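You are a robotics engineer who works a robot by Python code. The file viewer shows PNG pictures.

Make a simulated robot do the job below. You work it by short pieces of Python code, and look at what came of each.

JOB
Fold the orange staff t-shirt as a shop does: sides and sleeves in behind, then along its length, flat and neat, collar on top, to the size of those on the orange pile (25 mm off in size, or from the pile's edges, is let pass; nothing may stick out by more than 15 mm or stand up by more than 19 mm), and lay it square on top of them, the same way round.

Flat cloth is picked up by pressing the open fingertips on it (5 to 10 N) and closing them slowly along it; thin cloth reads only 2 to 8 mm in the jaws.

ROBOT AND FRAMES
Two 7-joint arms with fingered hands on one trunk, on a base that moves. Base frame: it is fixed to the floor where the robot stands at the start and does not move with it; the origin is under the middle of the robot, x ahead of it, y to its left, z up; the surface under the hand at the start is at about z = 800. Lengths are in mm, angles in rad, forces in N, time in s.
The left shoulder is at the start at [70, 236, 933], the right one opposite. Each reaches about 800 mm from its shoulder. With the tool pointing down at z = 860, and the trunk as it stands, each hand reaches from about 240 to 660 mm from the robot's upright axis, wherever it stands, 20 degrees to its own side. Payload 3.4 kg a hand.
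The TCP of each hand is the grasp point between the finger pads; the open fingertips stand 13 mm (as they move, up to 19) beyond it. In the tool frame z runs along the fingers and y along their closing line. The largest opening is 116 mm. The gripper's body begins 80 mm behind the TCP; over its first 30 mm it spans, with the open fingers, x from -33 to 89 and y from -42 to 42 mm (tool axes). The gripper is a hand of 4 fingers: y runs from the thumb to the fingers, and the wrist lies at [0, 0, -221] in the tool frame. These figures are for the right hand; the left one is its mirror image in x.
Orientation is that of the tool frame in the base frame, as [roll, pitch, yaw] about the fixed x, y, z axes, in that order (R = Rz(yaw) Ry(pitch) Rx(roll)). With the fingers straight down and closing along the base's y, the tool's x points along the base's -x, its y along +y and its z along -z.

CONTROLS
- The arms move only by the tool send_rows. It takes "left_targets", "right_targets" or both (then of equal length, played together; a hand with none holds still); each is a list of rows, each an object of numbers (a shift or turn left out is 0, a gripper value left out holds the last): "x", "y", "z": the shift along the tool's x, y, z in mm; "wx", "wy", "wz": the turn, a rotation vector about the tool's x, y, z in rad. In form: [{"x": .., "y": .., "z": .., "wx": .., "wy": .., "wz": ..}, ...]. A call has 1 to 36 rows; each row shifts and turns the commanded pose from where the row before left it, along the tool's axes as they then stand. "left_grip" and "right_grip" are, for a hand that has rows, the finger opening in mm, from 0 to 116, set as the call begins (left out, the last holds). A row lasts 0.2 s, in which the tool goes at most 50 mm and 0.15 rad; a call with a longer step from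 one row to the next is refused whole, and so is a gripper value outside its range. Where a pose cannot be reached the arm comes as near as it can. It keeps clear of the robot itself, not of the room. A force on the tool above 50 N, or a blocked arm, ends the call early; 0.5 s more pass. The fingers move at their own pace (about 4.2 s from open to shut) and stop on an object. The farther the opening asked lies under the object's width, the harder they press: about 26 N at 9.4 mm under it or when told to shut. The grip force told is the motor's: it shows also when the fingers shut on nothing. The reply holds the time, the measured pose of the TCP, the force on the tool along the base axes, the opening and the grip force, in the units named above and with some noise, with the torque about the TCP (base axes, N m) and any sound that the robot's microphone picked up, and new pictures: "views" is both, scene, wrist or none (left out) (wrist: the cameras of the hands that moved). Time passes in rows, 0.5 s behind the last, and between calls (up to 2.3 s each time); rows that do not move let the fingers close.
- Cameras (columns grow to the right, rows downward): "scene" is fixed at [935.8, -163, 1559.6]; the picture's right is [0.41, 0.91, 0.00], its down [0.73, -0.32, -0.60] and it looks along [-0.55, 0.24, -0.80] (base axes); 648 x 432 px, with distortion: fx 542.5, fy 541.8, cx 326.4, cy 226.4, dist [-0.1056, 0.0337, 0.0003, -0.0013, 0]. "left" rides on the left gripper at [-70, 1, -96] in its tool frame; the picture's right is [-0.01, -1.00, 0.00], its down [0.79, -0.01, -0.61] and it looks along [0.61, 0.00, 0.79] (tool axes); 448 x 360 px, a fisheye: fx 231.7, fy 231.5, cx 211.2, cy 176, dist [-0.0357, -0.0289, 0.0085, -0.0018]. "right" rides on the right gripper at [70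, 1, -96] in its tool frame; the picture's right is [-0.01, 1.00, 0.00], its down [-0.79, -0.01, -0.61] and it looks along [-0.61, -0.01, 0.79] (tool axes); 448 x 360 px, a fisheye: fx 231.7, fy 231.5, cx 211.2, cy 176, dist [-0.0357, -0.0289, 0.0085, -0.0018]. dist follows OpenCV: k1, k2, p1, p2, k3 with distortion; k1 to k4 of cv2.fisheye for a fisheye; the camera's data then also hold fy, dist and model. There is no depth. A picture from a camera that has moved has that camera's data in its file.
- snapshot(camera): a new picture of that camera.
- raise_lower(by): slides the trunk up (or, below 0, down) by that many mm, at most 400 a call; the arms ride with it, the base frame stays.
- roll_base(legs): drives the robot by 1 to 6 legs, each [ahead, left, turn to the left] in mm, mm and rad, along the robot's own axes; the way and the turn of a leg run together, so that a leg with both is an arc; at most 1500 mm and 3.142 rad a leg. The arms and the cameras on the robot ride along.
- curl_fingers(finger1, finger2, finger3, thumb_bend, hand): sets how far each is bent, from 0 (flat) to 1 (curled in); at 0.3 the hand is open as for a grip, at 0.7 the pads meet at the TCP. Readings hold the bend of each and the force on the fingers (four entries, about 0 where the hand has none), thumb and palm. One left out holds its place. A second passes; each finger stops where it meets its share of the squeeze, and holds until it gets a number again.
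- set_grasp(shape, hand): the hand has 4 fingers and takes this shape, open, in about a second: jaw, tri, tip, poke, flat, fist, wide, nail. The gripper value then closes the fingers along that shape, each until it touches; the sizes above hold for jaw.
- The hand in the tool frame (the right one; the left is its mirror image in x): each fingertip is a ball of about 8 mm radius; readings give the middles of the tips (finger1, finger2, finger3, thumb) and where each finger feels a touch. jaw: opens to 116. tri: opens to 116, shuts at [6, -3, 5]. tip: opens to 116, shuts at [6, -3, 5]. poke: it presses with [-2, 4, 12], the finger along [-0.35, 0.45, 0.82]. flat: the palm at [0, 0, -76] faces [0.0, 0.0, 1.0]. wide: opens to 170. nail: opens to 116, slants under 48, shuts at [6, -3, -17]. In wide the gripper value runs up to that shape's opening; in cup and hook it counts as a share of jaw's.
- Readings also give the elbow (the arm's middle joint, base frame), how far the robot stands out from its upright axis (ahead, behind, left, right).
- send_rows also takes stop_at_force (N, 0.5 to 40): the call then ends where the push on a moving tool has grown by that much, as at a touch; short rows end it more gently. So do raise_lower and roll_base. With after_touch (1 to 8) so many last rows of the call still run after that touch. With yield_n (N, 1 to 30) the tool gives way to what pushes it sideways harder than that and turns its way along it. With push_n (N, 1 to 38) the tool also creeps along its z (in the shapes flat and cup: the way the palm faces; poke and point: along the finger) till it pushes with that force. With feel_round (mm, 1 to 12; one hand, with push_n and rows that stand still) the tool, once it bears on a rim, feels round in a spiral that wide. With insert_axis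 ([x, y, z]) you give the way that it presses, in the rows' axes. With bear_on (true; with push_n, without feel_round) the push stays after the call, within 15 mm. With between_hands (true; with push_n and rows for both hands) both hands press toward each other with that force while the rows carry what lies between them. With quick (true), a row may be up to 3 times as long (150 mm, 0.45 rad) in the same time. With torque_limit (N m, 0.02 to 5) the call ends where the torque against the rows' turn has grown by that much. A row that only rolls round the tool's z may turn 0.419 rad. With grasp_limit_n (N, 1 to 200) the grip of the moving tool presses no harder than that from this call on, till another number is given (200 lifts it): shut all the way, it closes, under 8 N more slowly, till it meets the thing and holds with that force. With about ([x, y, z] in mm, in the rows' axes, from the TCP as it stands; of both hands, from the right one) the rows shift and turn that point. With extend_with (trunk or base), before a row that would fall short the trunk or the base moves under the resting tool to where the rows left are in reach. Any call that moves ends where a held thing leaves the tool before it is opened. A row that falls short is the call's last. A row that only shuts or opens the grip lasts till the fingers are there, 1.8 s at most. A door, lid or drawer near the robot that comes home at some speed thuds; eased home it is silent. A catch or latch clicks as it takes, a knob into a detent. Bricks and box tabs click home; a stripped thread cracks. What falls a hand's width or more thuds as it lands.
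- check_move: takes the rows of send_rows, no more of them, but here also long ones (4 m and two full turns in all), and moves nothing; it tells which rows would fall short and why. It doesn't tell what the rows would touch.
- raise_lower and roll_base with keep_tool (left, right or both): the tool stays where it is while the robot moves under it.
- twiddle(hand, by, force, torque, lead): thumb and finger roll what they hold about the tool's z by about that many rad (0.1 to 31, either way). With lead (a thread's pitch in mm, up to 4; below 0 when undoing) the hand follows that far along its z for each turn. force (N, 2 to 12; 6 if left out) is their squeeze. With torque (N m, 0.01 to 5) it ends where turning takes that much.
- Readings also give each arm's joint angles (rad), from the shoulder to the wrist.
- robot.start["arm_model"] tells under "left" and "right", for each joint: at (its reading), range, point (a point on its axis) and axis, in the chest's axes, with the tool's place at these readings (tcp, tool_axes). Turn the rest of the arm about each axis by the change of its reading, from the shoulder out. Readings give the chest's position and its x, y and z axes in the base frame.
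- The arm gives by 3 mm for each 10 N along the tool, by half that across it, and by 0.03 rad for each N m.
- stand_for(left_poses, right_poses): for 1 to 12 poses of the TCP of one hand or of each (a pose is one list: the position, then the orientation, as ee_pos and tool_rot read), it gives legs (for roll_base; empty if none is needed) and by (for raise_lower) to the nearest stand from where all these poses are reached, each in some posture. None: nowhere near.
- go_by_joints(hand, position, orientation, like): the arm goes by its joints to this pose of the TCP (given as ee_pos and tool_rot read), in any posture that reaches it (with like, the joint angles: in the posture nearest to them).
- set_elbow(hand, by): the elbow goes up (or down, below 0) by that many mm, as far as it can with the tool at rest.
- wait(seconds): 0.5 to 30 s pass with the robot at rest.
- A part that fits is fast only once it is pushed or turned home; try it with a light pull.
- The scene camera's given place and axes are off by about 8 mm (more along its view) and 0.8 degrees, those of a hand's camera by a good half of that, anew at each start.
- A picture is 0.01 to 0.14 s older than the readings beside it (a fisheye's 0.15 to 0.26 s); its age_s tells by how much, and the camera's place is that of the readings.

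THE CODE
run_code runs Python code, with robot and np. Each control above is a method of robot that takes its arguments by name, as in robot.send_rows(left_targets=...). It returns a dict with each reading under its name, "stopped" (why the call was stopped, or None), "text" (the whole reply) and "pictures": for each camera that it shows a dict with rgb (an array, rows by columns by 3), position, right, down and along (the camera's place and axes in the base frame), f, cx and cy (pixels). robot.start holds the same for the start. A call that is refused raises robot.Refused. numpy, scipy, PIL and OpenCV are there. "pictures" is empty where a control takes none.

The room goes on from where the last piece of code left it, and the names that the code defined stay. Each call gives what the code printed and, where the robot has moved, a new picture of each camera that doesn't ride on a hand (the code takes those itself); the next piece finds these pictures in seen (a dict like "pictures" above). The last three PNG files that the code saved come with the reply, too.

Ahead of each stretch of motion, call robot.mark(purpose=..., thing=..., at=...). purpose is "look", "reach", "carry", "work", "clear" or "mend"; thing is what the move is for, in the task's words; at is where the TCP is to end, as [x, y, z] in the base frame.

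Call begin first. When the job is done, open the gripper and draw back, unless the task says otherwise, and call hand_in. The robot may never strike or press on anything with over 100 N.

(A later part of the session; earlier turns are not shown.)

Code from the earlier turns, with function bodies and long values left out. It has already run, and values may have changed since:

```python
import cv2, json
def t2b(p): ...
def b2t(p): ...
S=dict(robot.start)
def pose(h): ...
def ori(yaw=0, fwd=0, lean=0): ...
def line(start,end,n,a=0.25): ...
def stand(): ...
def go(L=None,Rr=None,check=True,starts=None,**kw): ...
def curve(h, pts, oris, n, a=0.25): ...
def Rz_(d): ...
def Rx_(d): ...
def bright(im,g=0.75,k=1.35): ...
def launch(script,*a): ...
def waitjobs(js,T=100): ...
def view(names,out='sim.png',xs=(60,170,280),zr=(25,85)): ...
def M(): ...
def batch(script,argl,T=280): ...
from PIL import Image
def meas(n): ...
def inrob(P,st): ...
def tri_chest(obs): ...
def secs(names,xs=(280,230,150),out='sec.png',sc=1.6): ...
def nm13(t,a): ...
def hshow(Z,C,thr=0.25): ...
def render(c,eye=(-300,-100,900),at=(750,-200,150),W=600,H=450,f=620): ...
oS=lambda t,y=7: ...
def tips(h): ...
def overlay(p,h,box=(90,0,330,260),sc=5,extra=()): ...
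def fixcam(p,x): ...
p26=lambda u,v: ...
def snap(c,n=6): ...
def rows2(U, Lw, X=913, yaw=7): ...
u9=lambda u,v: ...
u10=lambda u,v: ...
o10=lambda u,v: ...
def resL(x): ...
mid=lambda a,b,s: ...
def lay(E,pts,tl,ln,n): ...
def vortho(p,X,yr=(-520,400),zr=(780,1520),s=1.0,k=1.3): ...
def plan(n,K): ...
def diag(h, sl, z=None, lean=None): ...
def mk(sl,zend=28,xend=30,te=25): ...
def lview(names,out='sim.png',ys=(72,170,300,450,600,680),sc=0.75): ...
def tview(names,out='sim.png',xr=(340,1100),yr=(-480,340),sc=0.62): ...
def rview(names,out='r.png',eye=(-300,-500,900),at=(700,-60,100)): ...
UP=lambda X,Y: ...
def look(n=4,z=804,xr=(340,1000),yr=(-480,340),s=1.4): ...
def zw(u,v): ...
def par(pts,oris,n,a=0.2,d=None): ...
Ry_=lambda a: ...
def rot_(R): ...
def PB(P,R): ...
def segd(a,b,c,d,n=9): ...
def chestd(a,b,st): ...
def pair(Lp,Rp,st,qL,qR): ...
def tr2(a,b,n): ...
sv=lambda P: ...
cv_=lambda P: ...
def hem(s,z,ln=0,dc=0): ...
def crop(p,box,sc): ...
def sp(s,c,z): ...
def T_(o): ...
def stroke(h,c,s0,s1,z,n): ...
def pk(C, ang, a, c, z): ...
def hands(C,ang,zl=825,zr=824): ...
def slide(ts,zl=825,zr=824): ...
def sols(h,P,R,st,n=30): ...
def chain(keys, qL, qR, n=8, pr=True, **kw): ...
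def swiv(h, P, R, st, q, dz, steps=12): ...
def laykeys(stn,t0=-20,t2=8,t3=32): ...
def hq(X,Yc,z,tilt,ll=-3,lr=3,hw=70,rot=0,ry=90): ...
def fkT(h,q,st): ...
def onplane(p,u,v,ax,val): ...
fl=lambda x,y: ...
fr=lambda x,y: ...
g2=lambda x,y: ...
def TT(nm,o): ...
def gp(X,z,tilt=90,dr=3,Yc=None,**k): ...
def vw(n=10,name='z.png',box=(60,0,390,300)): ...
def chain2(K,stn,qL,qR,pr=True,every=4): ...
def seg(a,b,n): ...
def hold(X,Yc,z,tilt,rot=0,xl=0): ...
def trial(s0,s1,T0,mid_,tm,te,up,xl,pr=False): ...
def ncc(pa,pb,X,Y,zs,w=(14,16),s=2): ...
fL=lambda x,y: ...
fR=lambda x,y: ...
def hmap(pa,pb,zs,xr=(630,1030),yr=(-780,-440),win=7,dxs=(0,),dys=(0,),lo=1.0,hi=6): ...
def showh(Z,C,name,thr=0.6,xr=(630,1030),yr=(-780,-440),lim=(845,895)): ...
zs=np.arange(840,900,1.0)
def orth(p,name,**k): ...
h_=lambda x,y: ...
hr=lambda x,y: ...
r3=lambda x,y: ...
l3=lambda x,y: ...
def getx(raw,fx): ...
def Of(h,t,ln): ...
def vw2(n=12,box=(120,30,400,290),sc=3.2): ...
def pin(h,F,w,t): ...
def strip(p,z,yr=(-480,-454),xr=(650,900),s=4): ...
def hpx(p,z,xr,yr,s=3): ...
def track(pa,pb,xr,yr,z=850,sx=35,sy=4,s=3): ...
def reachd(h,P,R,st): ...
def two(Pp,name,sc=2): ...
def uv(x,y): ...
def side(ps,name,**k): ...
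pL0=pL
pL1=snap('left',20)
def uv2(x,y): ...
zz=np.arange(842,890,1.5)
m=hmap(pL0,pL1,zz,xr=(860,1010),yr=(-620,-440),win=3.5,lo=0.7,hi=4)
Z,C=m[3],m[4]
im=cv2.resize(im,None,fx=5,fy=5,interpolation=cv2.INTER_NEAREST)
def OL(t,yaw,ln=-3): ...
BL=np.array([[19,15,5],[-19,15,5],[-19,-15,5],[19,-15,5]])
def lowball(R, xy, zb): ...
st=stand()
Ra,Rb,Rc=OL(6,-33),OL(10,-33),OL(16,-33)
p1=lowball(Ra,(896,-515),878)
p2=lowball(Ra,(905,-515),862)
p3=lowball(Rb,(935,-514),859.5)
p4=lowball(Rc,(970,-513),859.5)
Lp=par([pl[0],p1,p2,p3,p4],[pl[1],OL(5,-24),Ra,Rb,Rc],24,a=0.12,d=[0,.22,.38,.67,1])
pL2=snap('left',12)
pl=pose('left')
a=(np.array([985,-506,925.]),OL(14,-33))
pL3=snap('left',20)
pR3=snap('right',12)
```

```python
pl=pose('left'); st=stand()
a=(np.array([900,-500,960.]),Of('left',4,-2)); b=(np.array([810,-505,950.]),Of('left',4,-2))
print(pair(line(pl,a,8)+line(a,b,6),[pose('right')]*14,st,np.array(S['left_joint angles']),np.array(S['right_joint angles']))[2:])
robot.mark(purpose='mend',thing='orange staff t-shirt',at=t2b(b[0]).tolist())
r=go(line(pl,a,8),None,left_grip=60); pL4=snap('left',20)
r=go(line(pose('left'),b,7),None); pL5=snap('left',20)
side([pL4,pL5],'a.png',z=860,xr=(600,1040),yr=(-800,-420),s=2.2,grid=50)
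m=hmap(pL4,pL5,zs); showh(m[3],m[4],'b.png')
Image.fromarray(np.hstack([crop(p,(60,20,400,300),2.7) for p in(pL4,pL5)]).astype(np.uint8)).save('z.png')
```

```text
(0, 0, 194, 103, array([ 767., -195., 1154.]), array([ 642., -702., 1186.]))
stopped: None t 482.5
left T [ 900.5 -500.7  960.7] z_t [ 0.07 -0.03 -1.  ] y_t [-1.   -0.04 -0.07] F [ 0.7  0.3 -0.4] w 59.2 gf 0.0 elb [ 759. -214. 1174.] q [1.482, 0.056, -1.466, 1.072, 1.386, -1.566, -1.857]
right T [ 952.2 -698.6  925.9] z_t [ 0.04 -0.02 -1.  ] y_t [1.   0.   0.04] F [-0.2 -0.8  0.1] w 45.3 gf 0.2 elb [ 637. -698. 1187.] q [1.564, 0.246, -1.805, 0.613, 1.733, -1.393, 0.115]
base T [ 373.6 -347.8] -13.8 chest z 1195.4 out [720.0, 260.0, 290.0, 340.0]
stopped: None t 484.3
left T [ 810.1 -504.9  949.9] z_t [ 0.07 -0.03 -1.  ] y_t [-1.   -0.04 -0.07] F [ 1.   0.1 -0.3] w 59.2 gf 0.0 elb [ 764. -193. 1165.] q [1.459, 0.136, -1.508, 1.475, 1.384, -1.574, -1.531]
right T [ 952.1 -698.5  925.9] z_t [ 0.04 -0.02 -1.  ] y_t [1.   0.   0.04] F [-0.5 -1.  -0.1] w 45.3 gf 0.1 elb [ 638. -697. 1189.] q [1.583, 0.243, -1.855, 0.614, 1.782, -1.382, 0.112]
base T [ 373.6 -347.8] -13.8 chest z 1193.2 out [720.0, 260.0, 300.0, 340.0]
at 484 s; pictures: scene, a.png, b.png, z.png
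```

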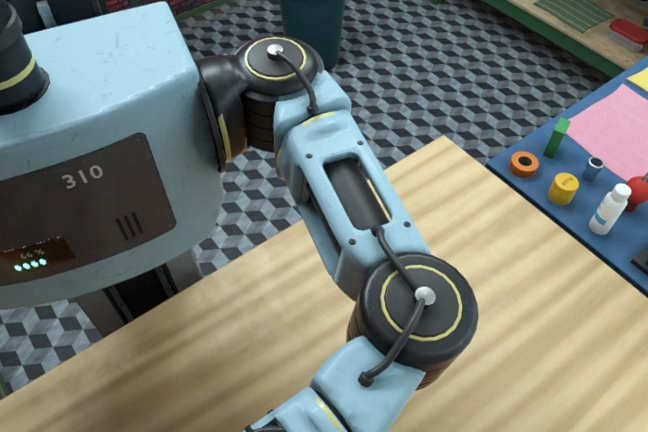

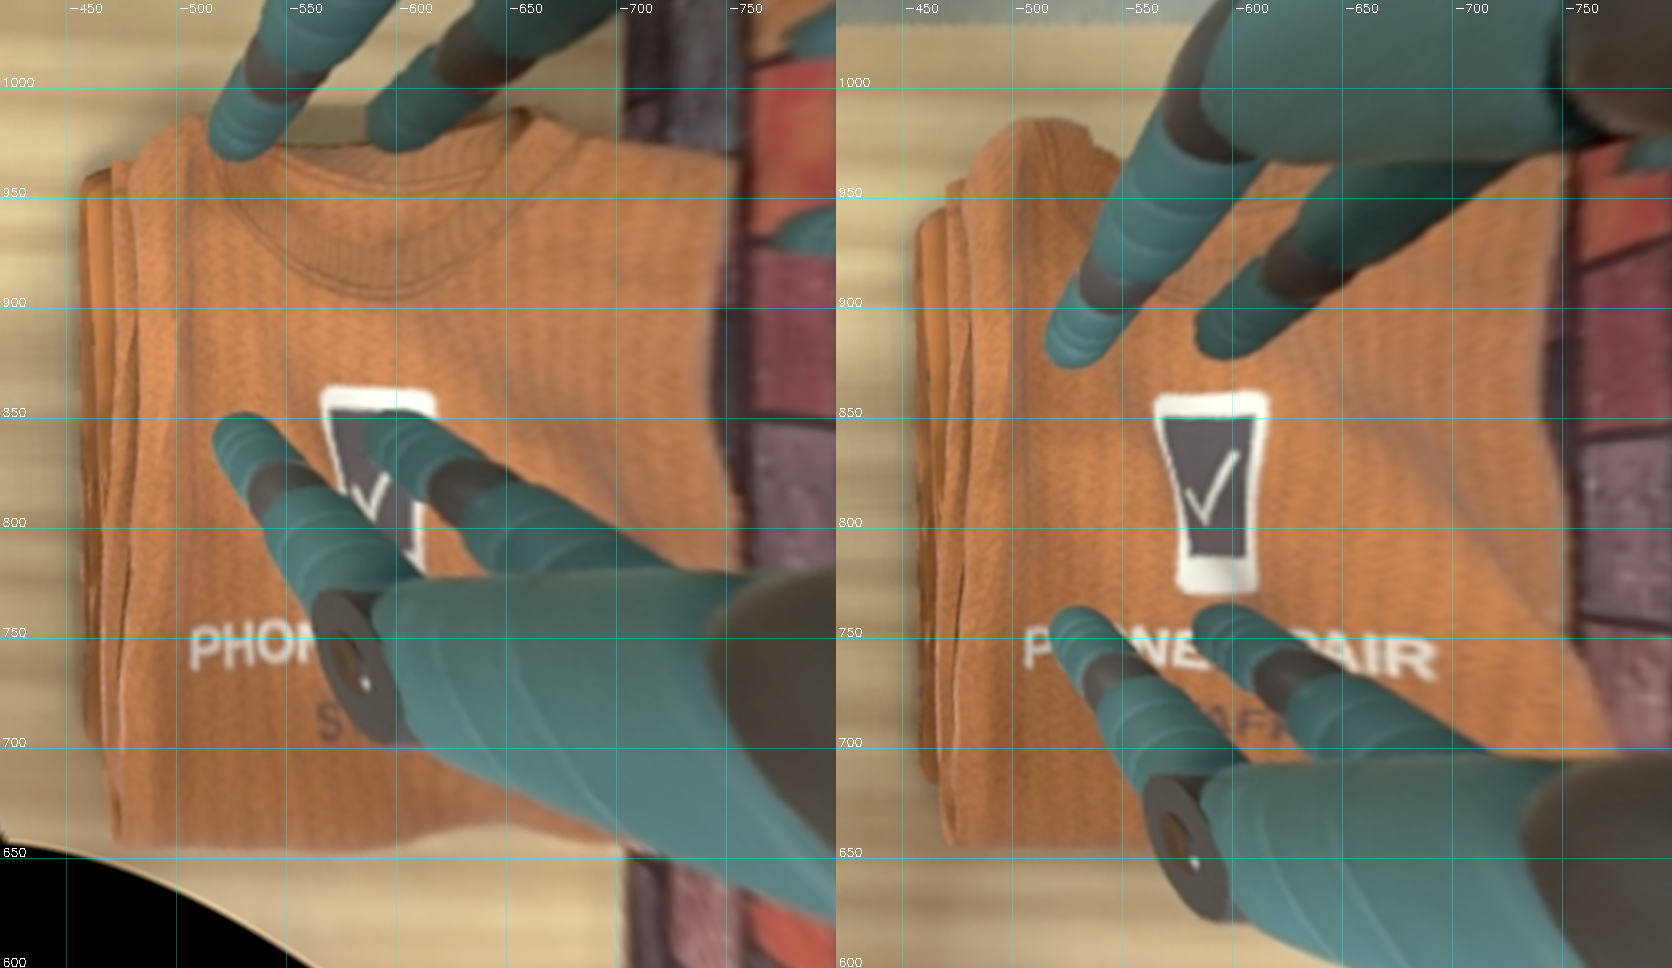

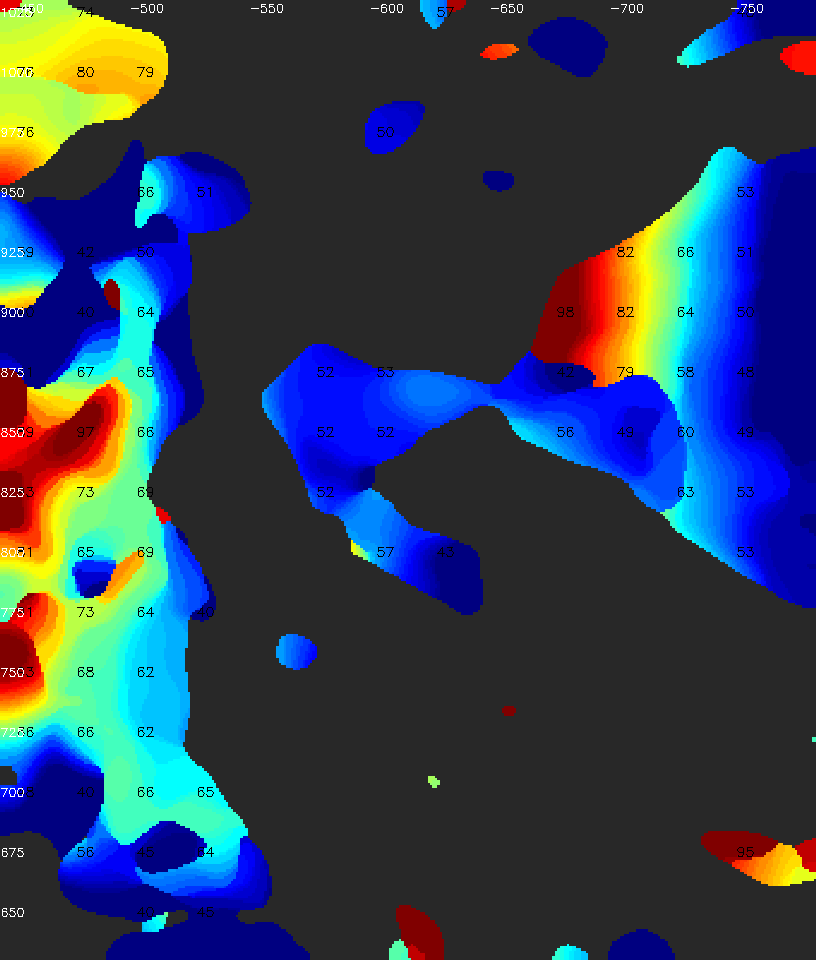

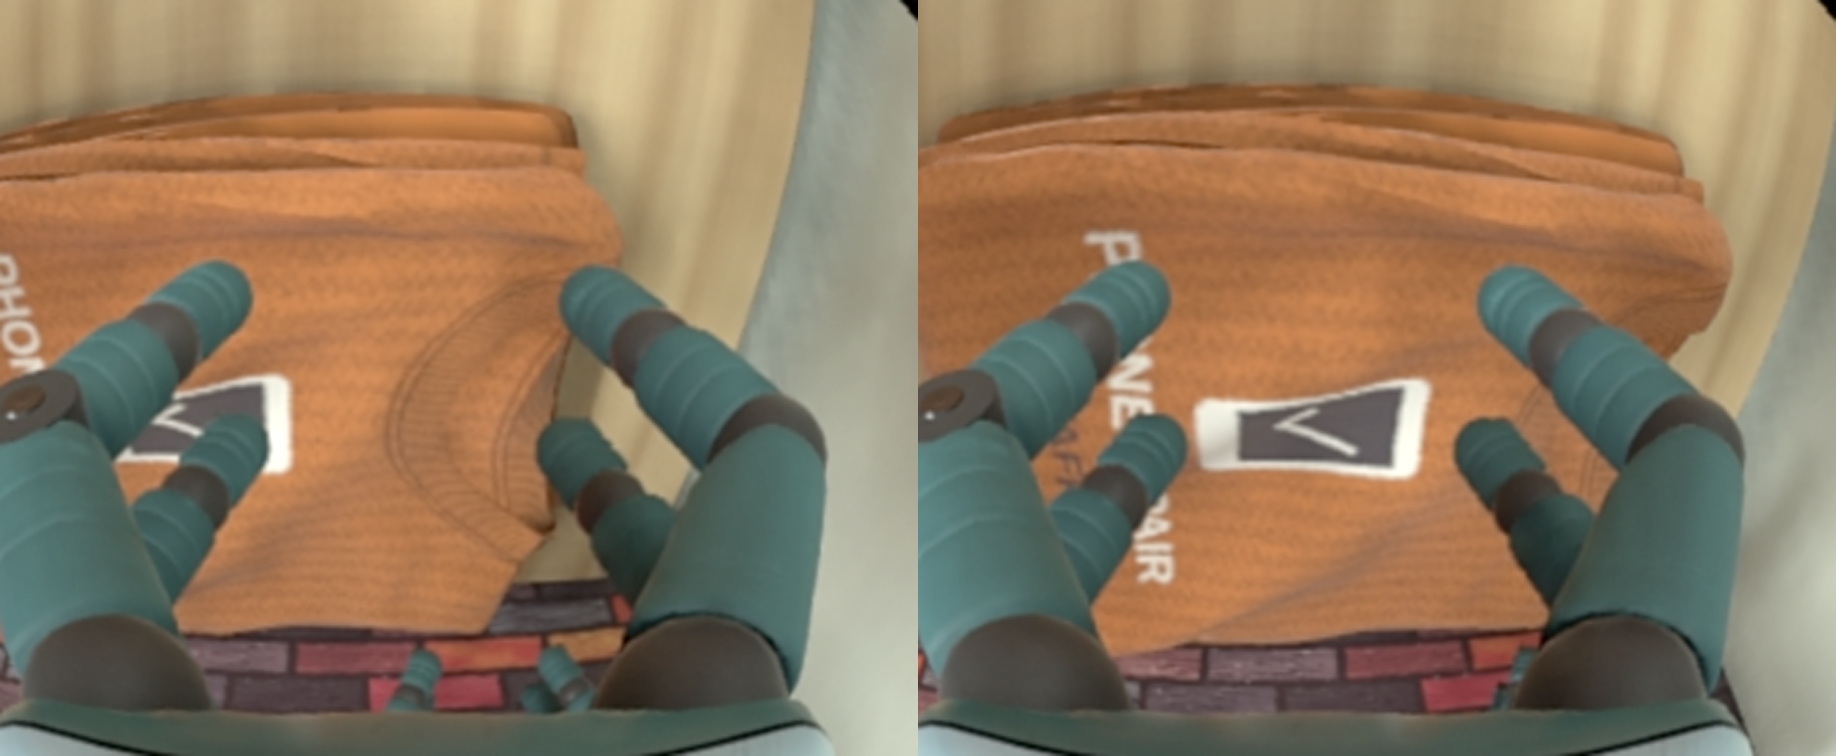

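```python
pl=pose('left')
g=(np.array([765,-520,868.]),Of('left',2,-1))
robot.mark(purpose='mend',thing='orange staff t-shirt',at=t2b(g[0]+[-22,0,-5]).tolist())
r=go(curve('left',[pl[0],[772,-517,905],g[0]],[pl[1],g[1],g[1]],9),None,left_grip=24)
pA=snap('left',8)
if r and not r['stopped']:
    pl=pose('left')
    r=go([pl]*4+line(pl,(pl[0]+[-22,-0.5,0],pl[1]),9),None,push_n=5)
pB=snap('left',12); print(tips('left').round(1))
side([pA,pB],'a.png',z=860,xr=(600,1040),yr=(-700,-420),s=2.4,grid=50)
Image.fromarray(np.hstack([crop(p,(250,60,420,260),5) for p in(pA,pB)]).astype(np.uint8)).save('z.png')
pR4=snap('right',12); side([pR3,pR4],'b.png',z=860,xr=(780,1020),yr=(-780,-560),s=3.5,grid=25);
```

```text
stopped: None t 486.5
left T [ 764.8 -520.4  868.2] z_t [ 0.04 -0.02 -1.  ] y_t [-1.   -0.04 -0.04] F [ 0.9 -0.   0.8] w 24.5 gf 0.2 elb [ 752. -211. 1126.] q [1.326, 0.059, -1.627, 1.461, 1.29, -1.457, -1.44]
right T [ 952.  -698.7  926. ] z_t [ 0.04 -0.02 -1.  ] y_t [1.   0.   0.04] F [ 0.  -0.8  0.4] w 45.3 gf 0.1 elb [ 638. -697. 1189.] q [1.581, 0.243, -1.855, 0.613, 1.782, -1.381, 0.112]
base T [ 373.6 -347.8] -13.8 chest z 1193.9 out [720.0, 260.0, 300.0, 340.0]
stopped: None t 489.6
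left T [ 744.4 -521.3  863. ] z_t [ 0.04 -0.02 -1.  ] y_t [-1.   -0.04 -0.04] F [ 4.2 -0.2  4.5] w 24.8 gf 0.0 elb [ 750. -213. 1122.] q [1.311, 0.052, -1.639, 1.513, 1.267, -1.459, -1.377]
right T [ 952.2 -698.5  925.8] z_t [ 0.04 -0.02 -1.  ] y_t [1.   0.   0.04] F [-0.6 -0.8  0.4] w 45.3 gf 0.0 elb [ 638. -697. 1189.] q [1.581, 0.243, -1.855, 0.613, 1.782, -1.381, 0.112]
base T [ 373.6 -347.8] -13.8 chest z 1193.9 out [720.0, 260.0, 290.0, 340.0]
[[ 723.7 -503.1  858.1]
 [ 724.9 -541.6  858.9]
 [ 765.6 -539.   858.8]
 [ 764.3 -501.9  859.8]]
at 492 s; pictures: scene, a.png, z.png, b.png
```

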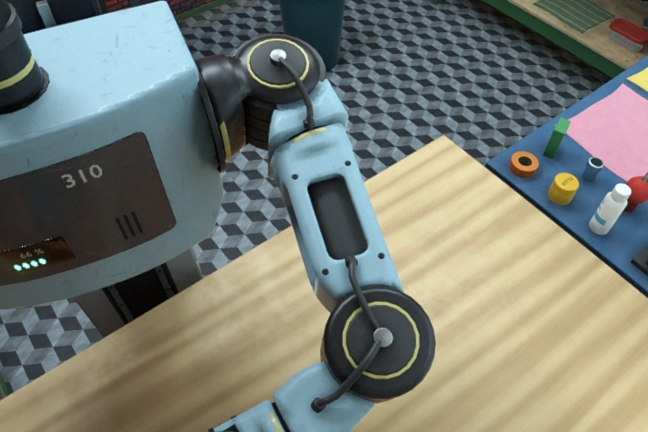

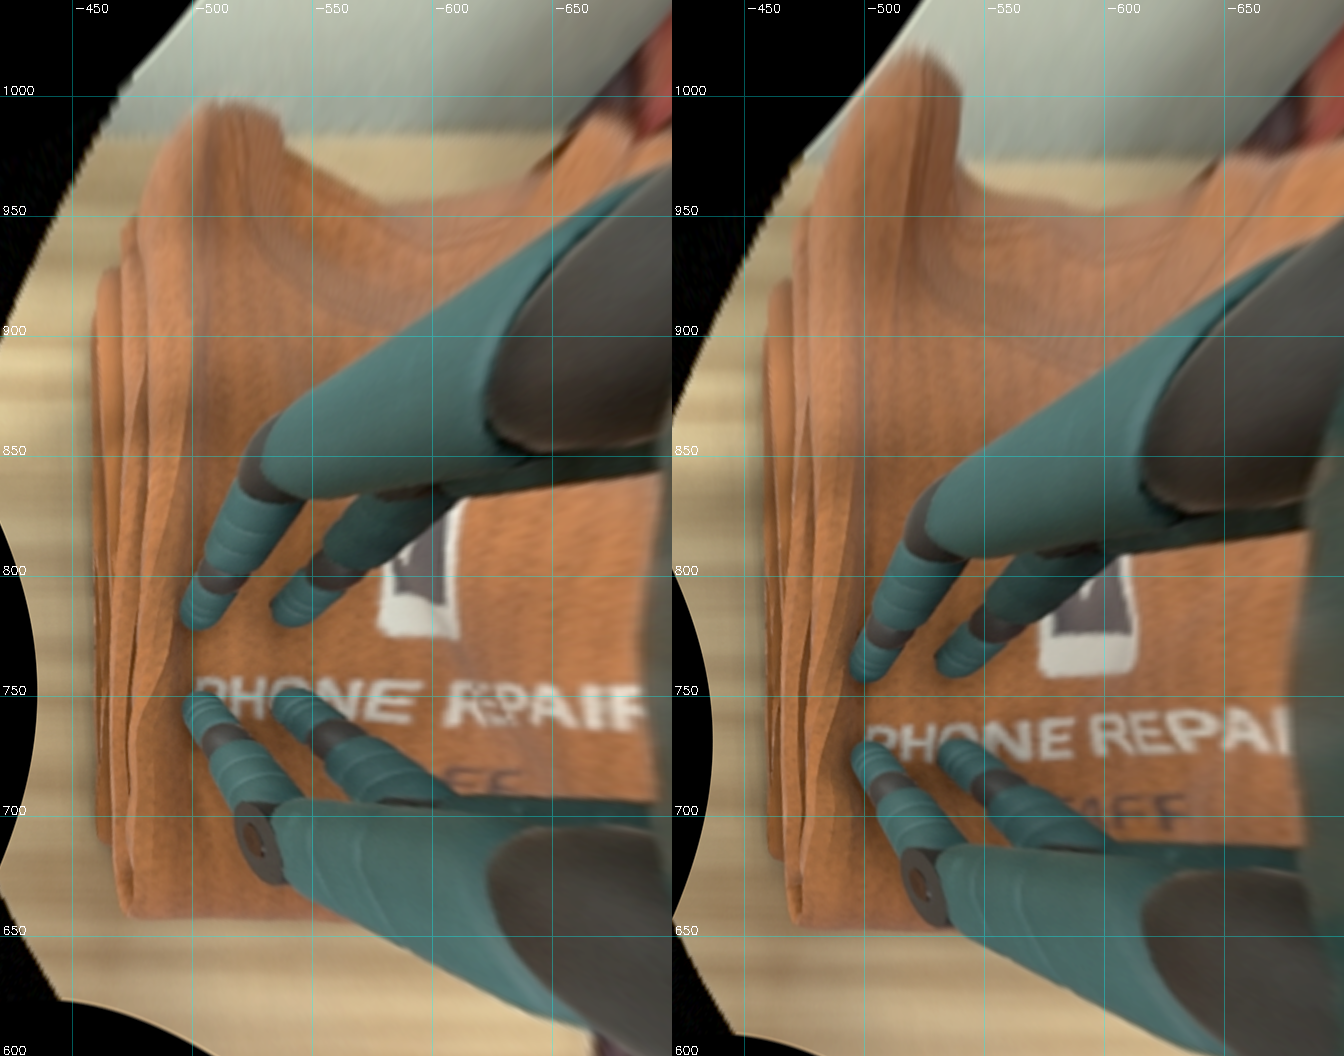

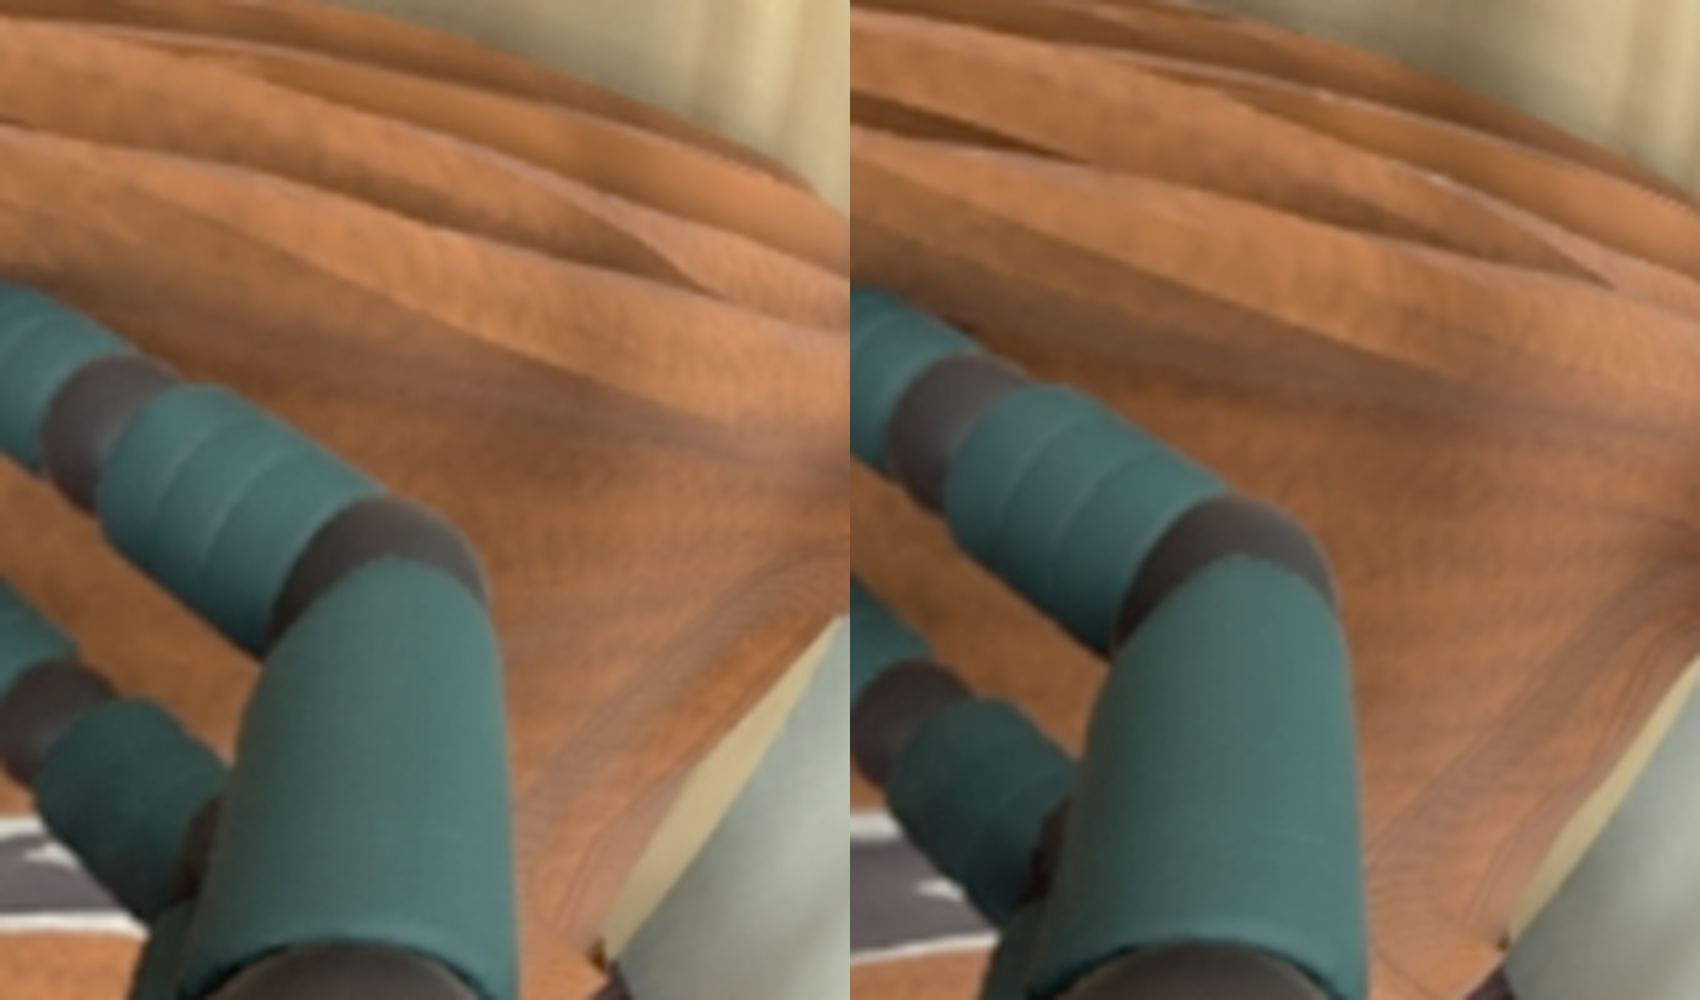

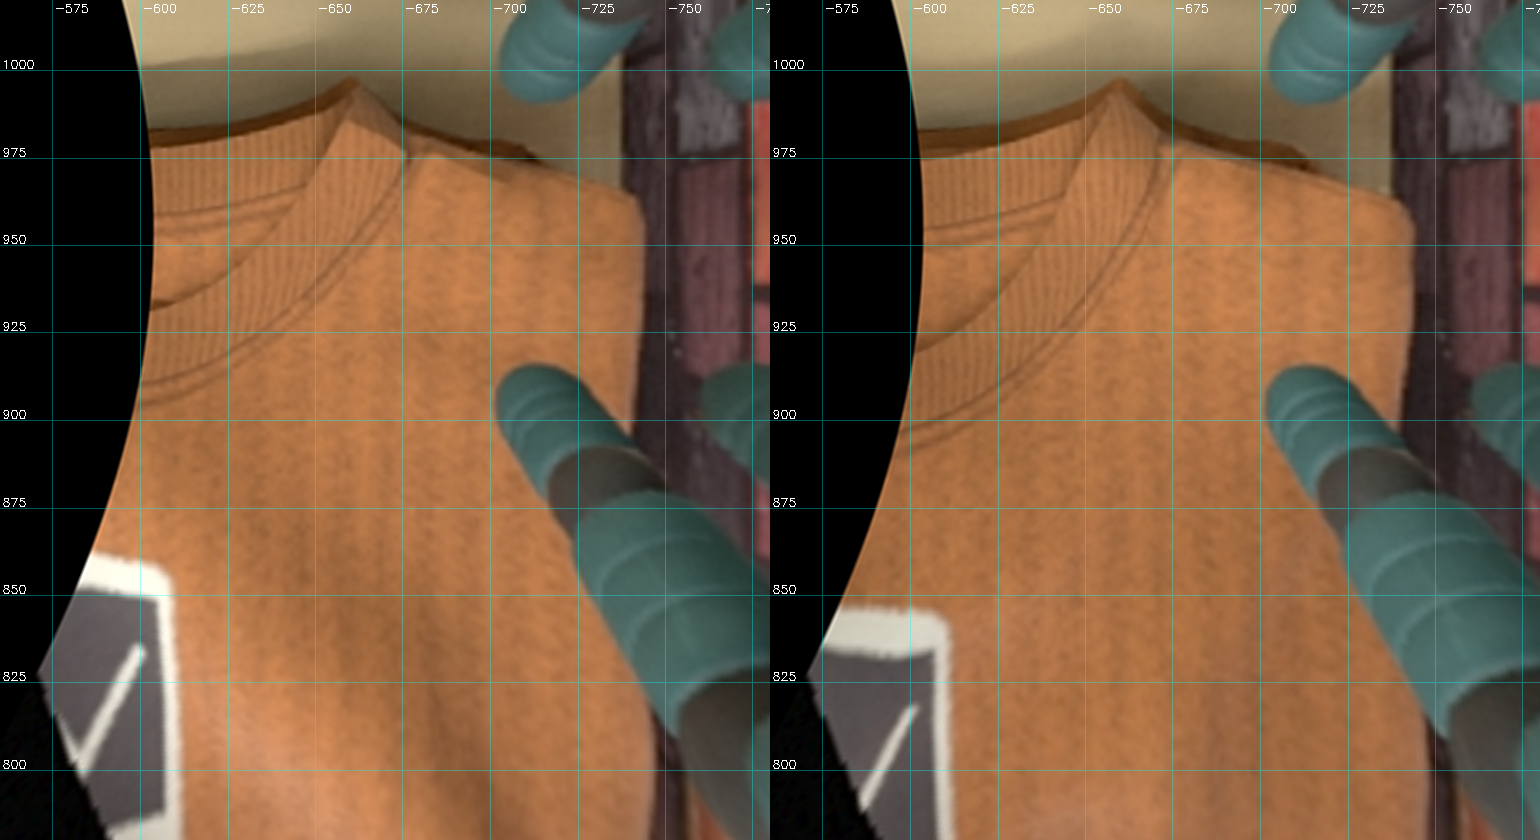

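```python
pl=pose('left')
robot.mark(purpose='mend',thing='orange staff t-shirt',at=t2b(pl[0]+[-11,0,0]).tolist())
r=go(line(pl,(pl[0]+[-11,0.5,0],pl[1]),6),None,push_n=4)
pC=snap('left',12); print(tips('left').round(1))
side([pB,pC],'a.png',z=860,xr=(600,1040),yr=(-700,-420),s=2.4,grid=50)
Image.fromarray(np.hstack([crop(p,(340,100,448,240),7) for p in(pB,pC)]).astype(np.uint8)).save('z.png')
pR5=snap('right',12); side([pR4,pR5],'b.png',z=860,xr=(780,1020),yr=(-780,-560),s=3.5,grid=25);
```

```text
stopped: None t 493.9
left T [ 733.2 -520.5  862.8] z_t [ 0.04 -0.02 -1.  ] y_t [-1.   -0.03 -0.03] F [ 4.4 -1.   4.5] w 23.2 gf 0.0 elb [ 749. -214. 1120.] q [1.306, 0.049, -1.642, 1.541, 1.265, -1.47, -1.349]
right T [ 952.2 -698.6  925.8] z_t [ 0.04 -0.02 -1.  ] y_t [1.   0.   0.04] F [-0.6 -1.1 -0.1] w 45.3 gf 0.1 elb [ 638. -697. 1189.] q [1.581, 0.243, -1.855, 0.613, 1.782, -1.381, 0.112]
base T [ 373.6 -347.8] -13.8 chest z 1193.9 out [720.0, 260.0, 290.0, 340.0]
[[ 713.9 -502.2  856.9]
 [ 715.2 -540.7  857.5]
 [ 754.3 -538.3  858.4]
 [ 753.  -502.3  858.7]]
at 496 s; pictures: scene, a.png, z.png, b.png
```

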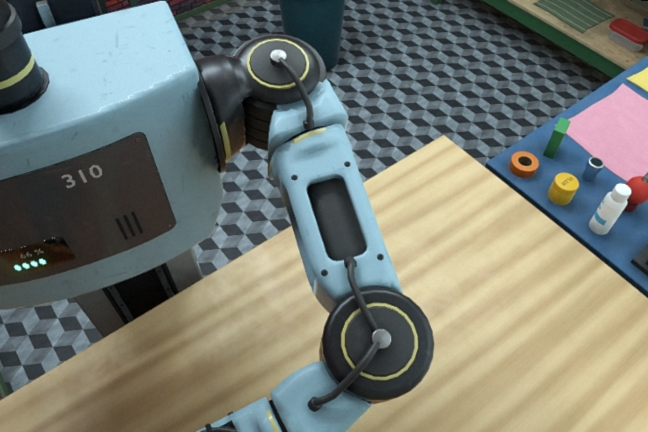

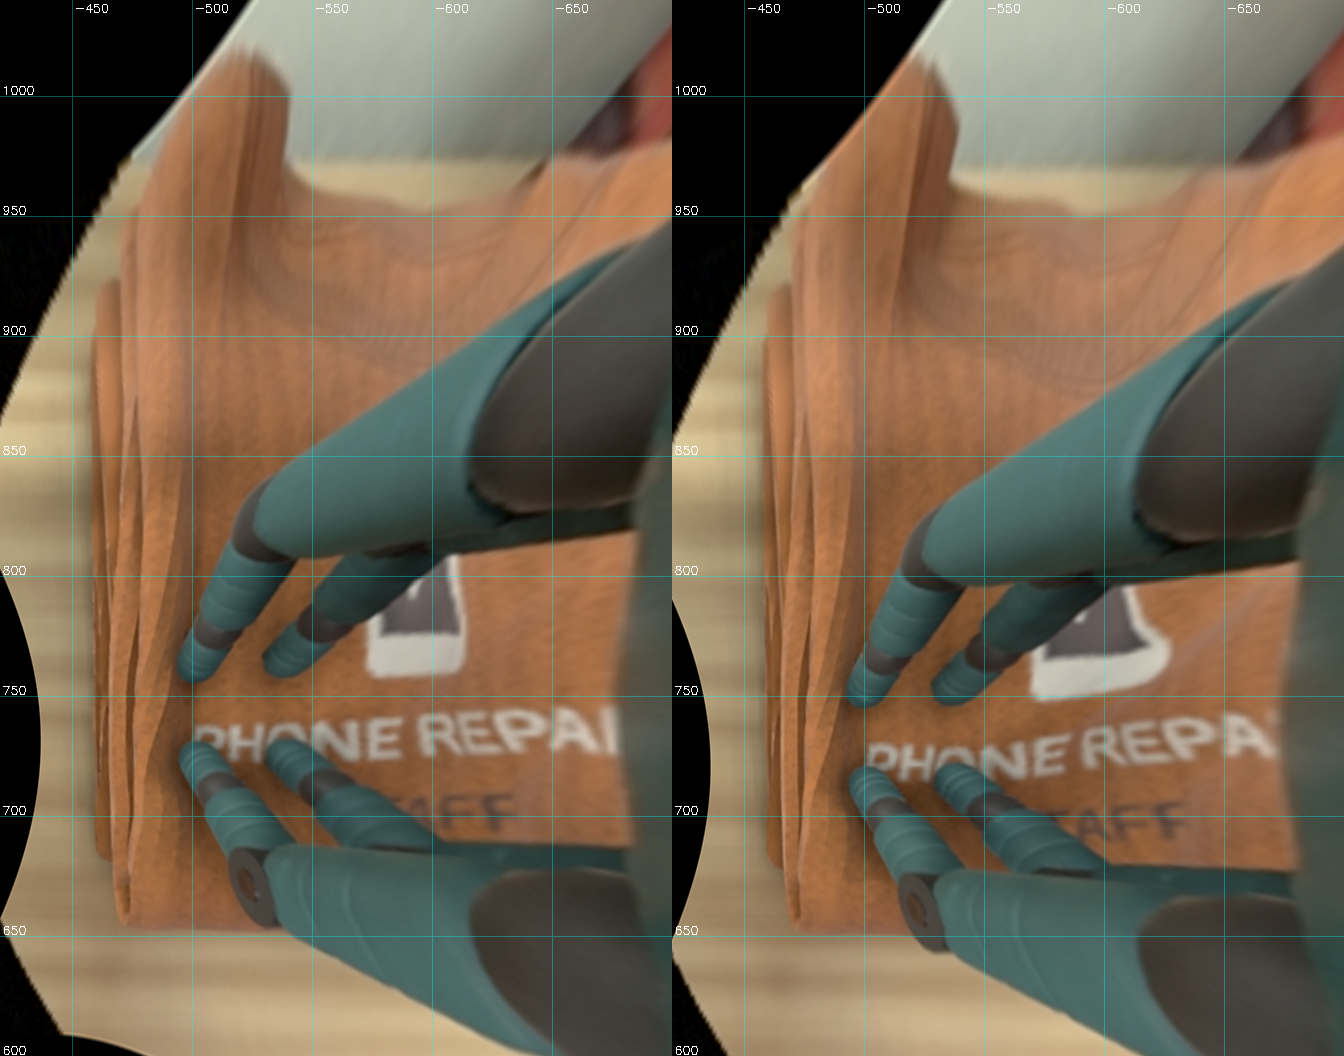

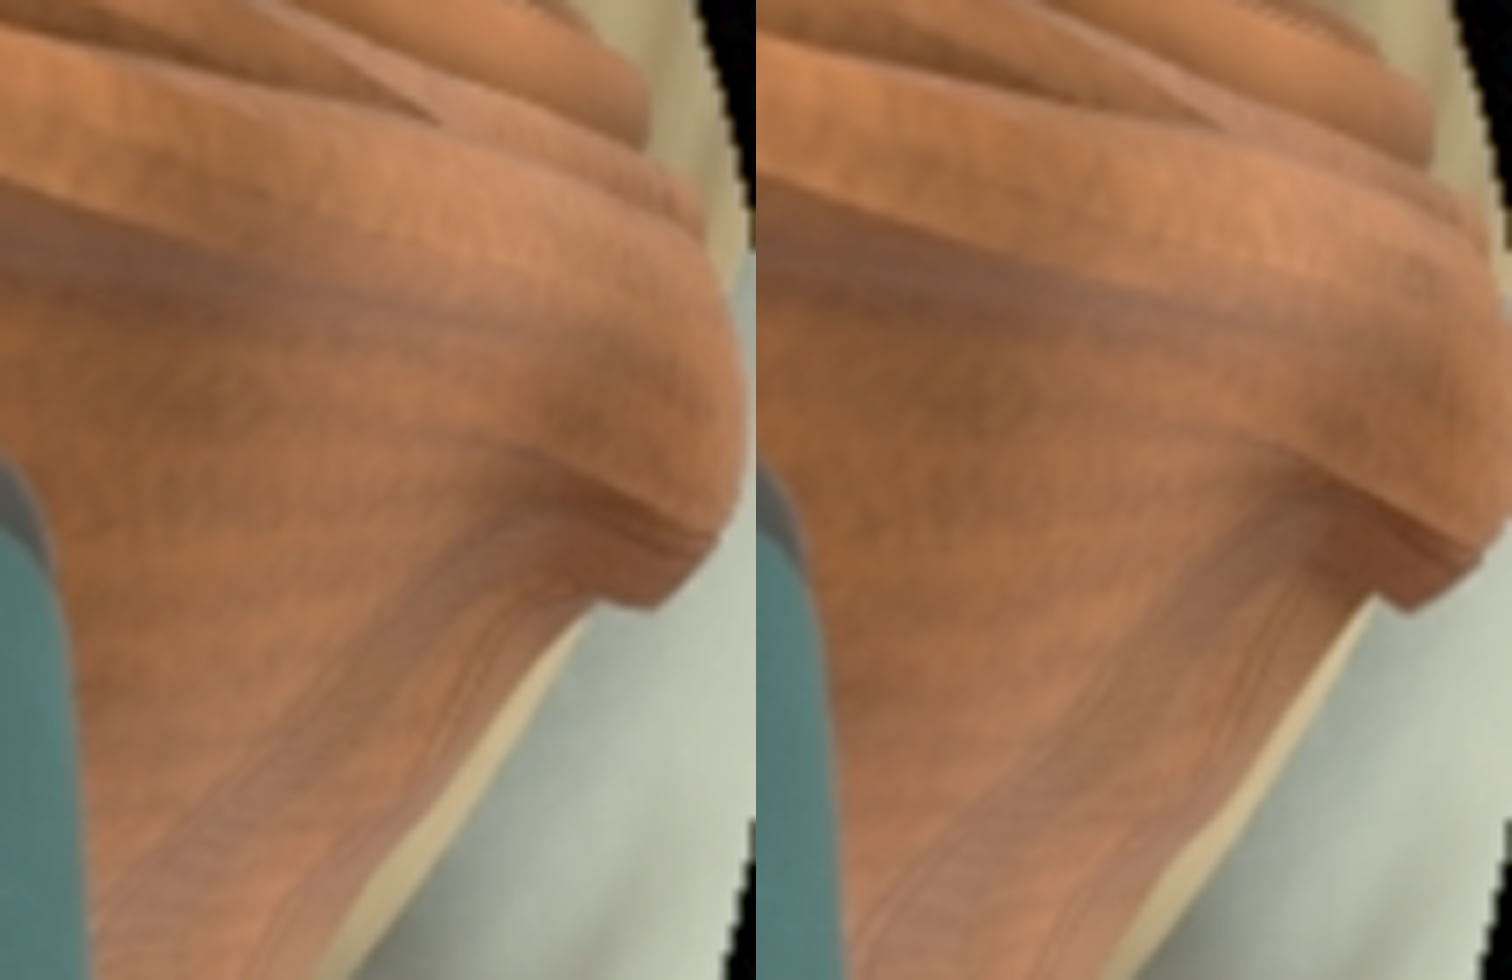

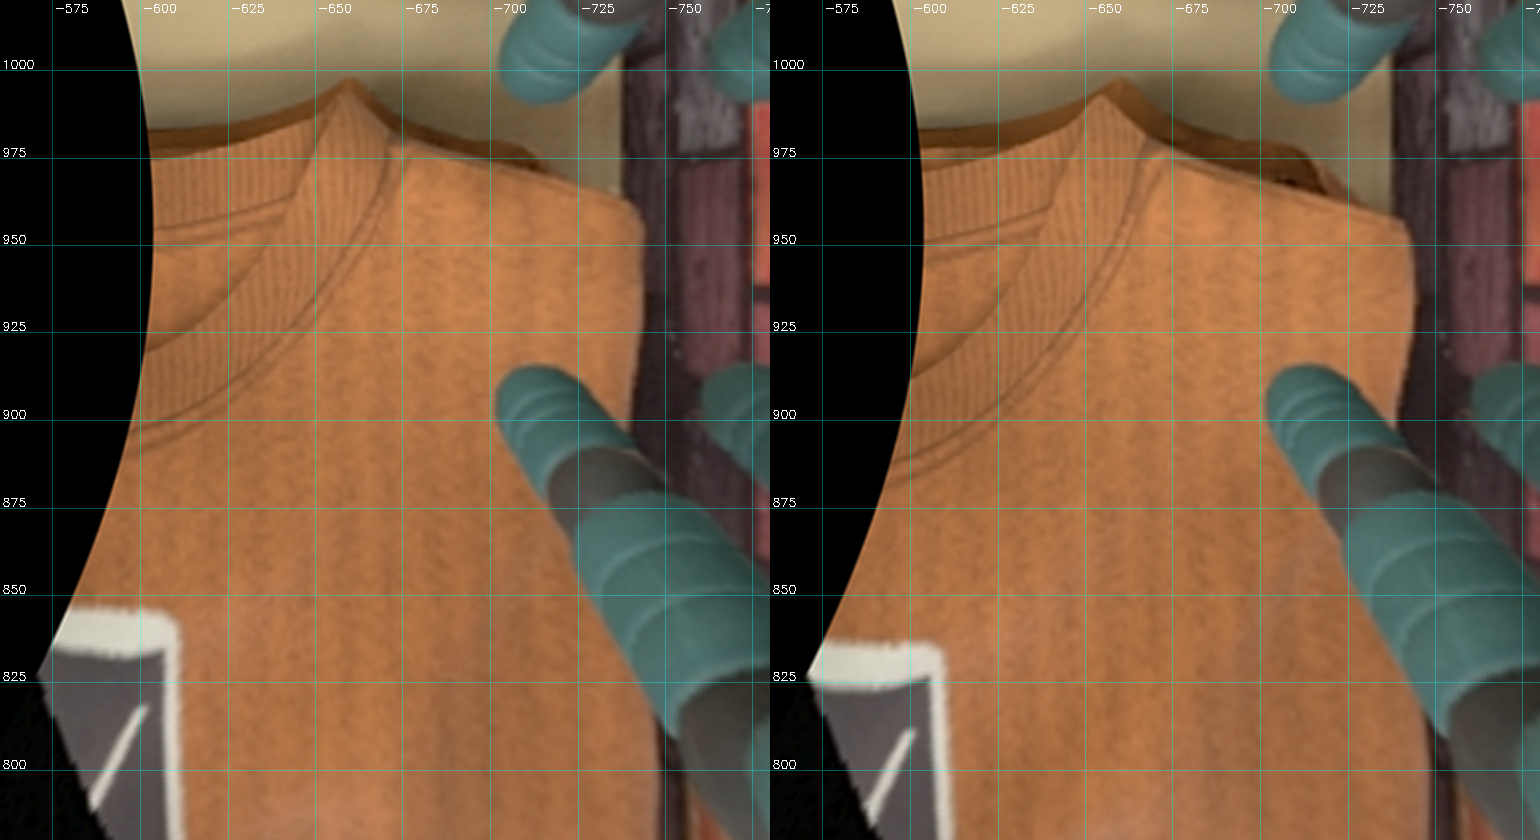

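```python
pl=pose('left'); st=stand()
a=(np.array([1003,-505,935.]),OL(17,-44))
pts=[pl[0],pl[0]+[3,0,40],[850,-510,945],a[0]]
Lp=curve('left',pts,[pl[1],pl[1],OL(5,-20),a[1]],16)
print(round(reachd('left',*a,st)),pair(Lp,[pose('right')]*16,st,np.array(S['left_joint angles']),np.array(S['right_joint angles'])))
robot.mark(purpose='mend',thing='orange staff t-shirt',at=t2b(a[0]).tolist())
r=go(Lp[:3],None) if False else None
Lp=Lp
r=go(Lp,None)
pD=snap('left',24); Image.fromarray(crop(pD,(90,50,290,250),5.5).astype(np.uint8)).save('z.png'); print(tips('left').round(1), b2t(np.array(pD['position'])).round())
```

```text
566 (array([ 1.48169494, -0.1111866 , -1.58908225,  0.63110023,  1.30223354,
       -1.2911336 , -2.89250686]), array([ 1.57737613,  0.25592571, -1.85738347,  0.63194515,  1.7815247 ,
       -1.37823478,  0.1195181 ]), 0, 0, 188, 101, array([ 747., -257., 1170.]), array([ 642., -701., 1188.]))
stopped: None t 500.4
left T [1002.8 -504.7  934.4] z_t [ 0.29 -0.05 -0.96] y_t [-0.68  0.69 -0.24] F [ 0.4 -0.3  0.2] w 25.4 gf 0.1 elb [ 742. -255. 1170.] q [1.489, -0.106, -1.58, 0.634, 1.295, -1.299, -2.89]
right T [ 952.2 -698.6  925.8] z_t [ 0.04 -0.02 -1.  ] y_t [1.   0.   0.04] F [ 0.1 -0.9  0. ] w 45.3 gf 0.1 elb [ 637. -698. 1188.] q [1.587, 0.246, -1.855, 0.62, 1.782, -1.384, 0.113]
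base T [ 373.6 -347.8] -13.8 chest z 1191.9 out [720.0, 260.0, 290.0, 340.0]
[[1002.9 -476.9  929.1]
 [ 977.4 -504.6  920.7]
 [1004.4 -532.4  931.9]
 [1030.1 -505.4  938.8]] [1019. -448. 1045.]
at 500 s; pictures: scene, z.png
```

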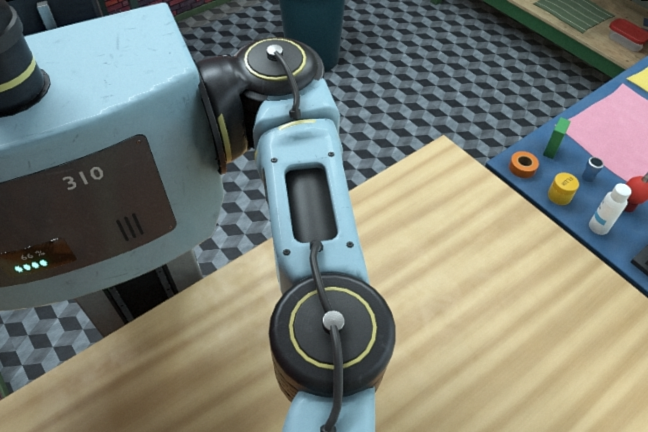

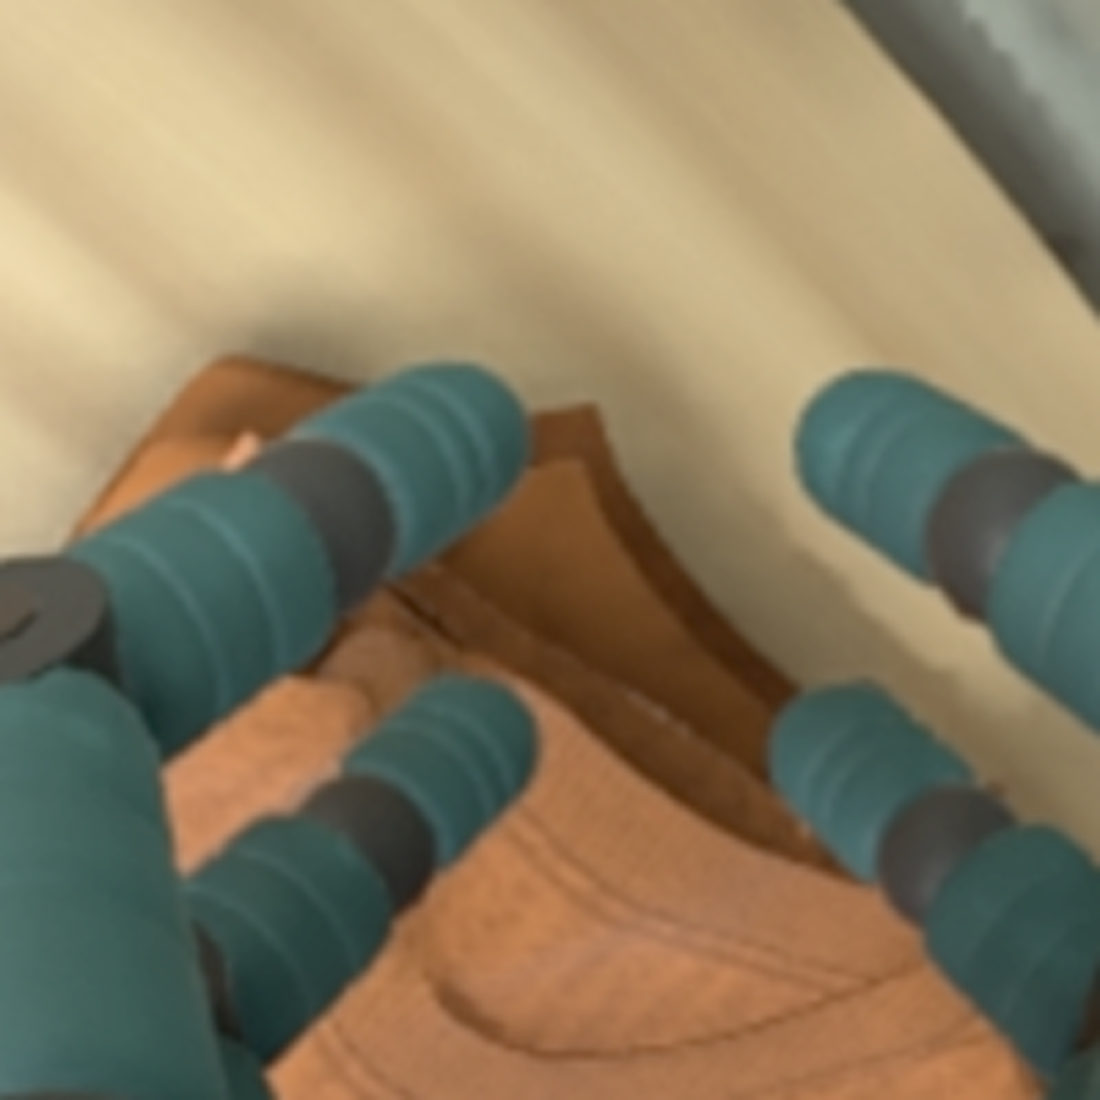

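```python
r=go([pose('left')]*2,None,left_grip=100,check=False)
pD=snap('left',24); Image.fromarray(crop(pD,(90,90,230,230),8).astype(np.uint8)).save('z.png')
orth(pD,'a.png',z=860,xr=(860,1020),yr=(-620,-440),s=5,grid=20);
```

```text
stopped: None t 501.6
left T [1002.5 -505.   934.4] z_t [ 0.29 -0.05 -0.96] y_t [-0.68  0.69 -0.24] F [ 0.7 -0.2  0.5] w 99.8 gf 0.0 elb [ 743. -255. 1170.] q [1.489, -0.105, -1.58, 0.637, 1.295, -1.299, -2.889]
right T [ 952.2 -698.6  925.8] z_t [ 0.04 -0.02 -1.  ] y_t [1.   0.   0.04] F [ 0.2 -0.7  0.3] w 45.3 gf 0.1 elb [ 637. -698. 1188.] q [1.587, 0.246, -1.855, 0.62, 1.782, -1.384, 0.115]
base T [ 373.6 -347.8] -13.8 chest z 1191.9 out [720.0, 260.0, 290.0, 340.0]
at 502 s; pictures: scene, z.png, a.png
```

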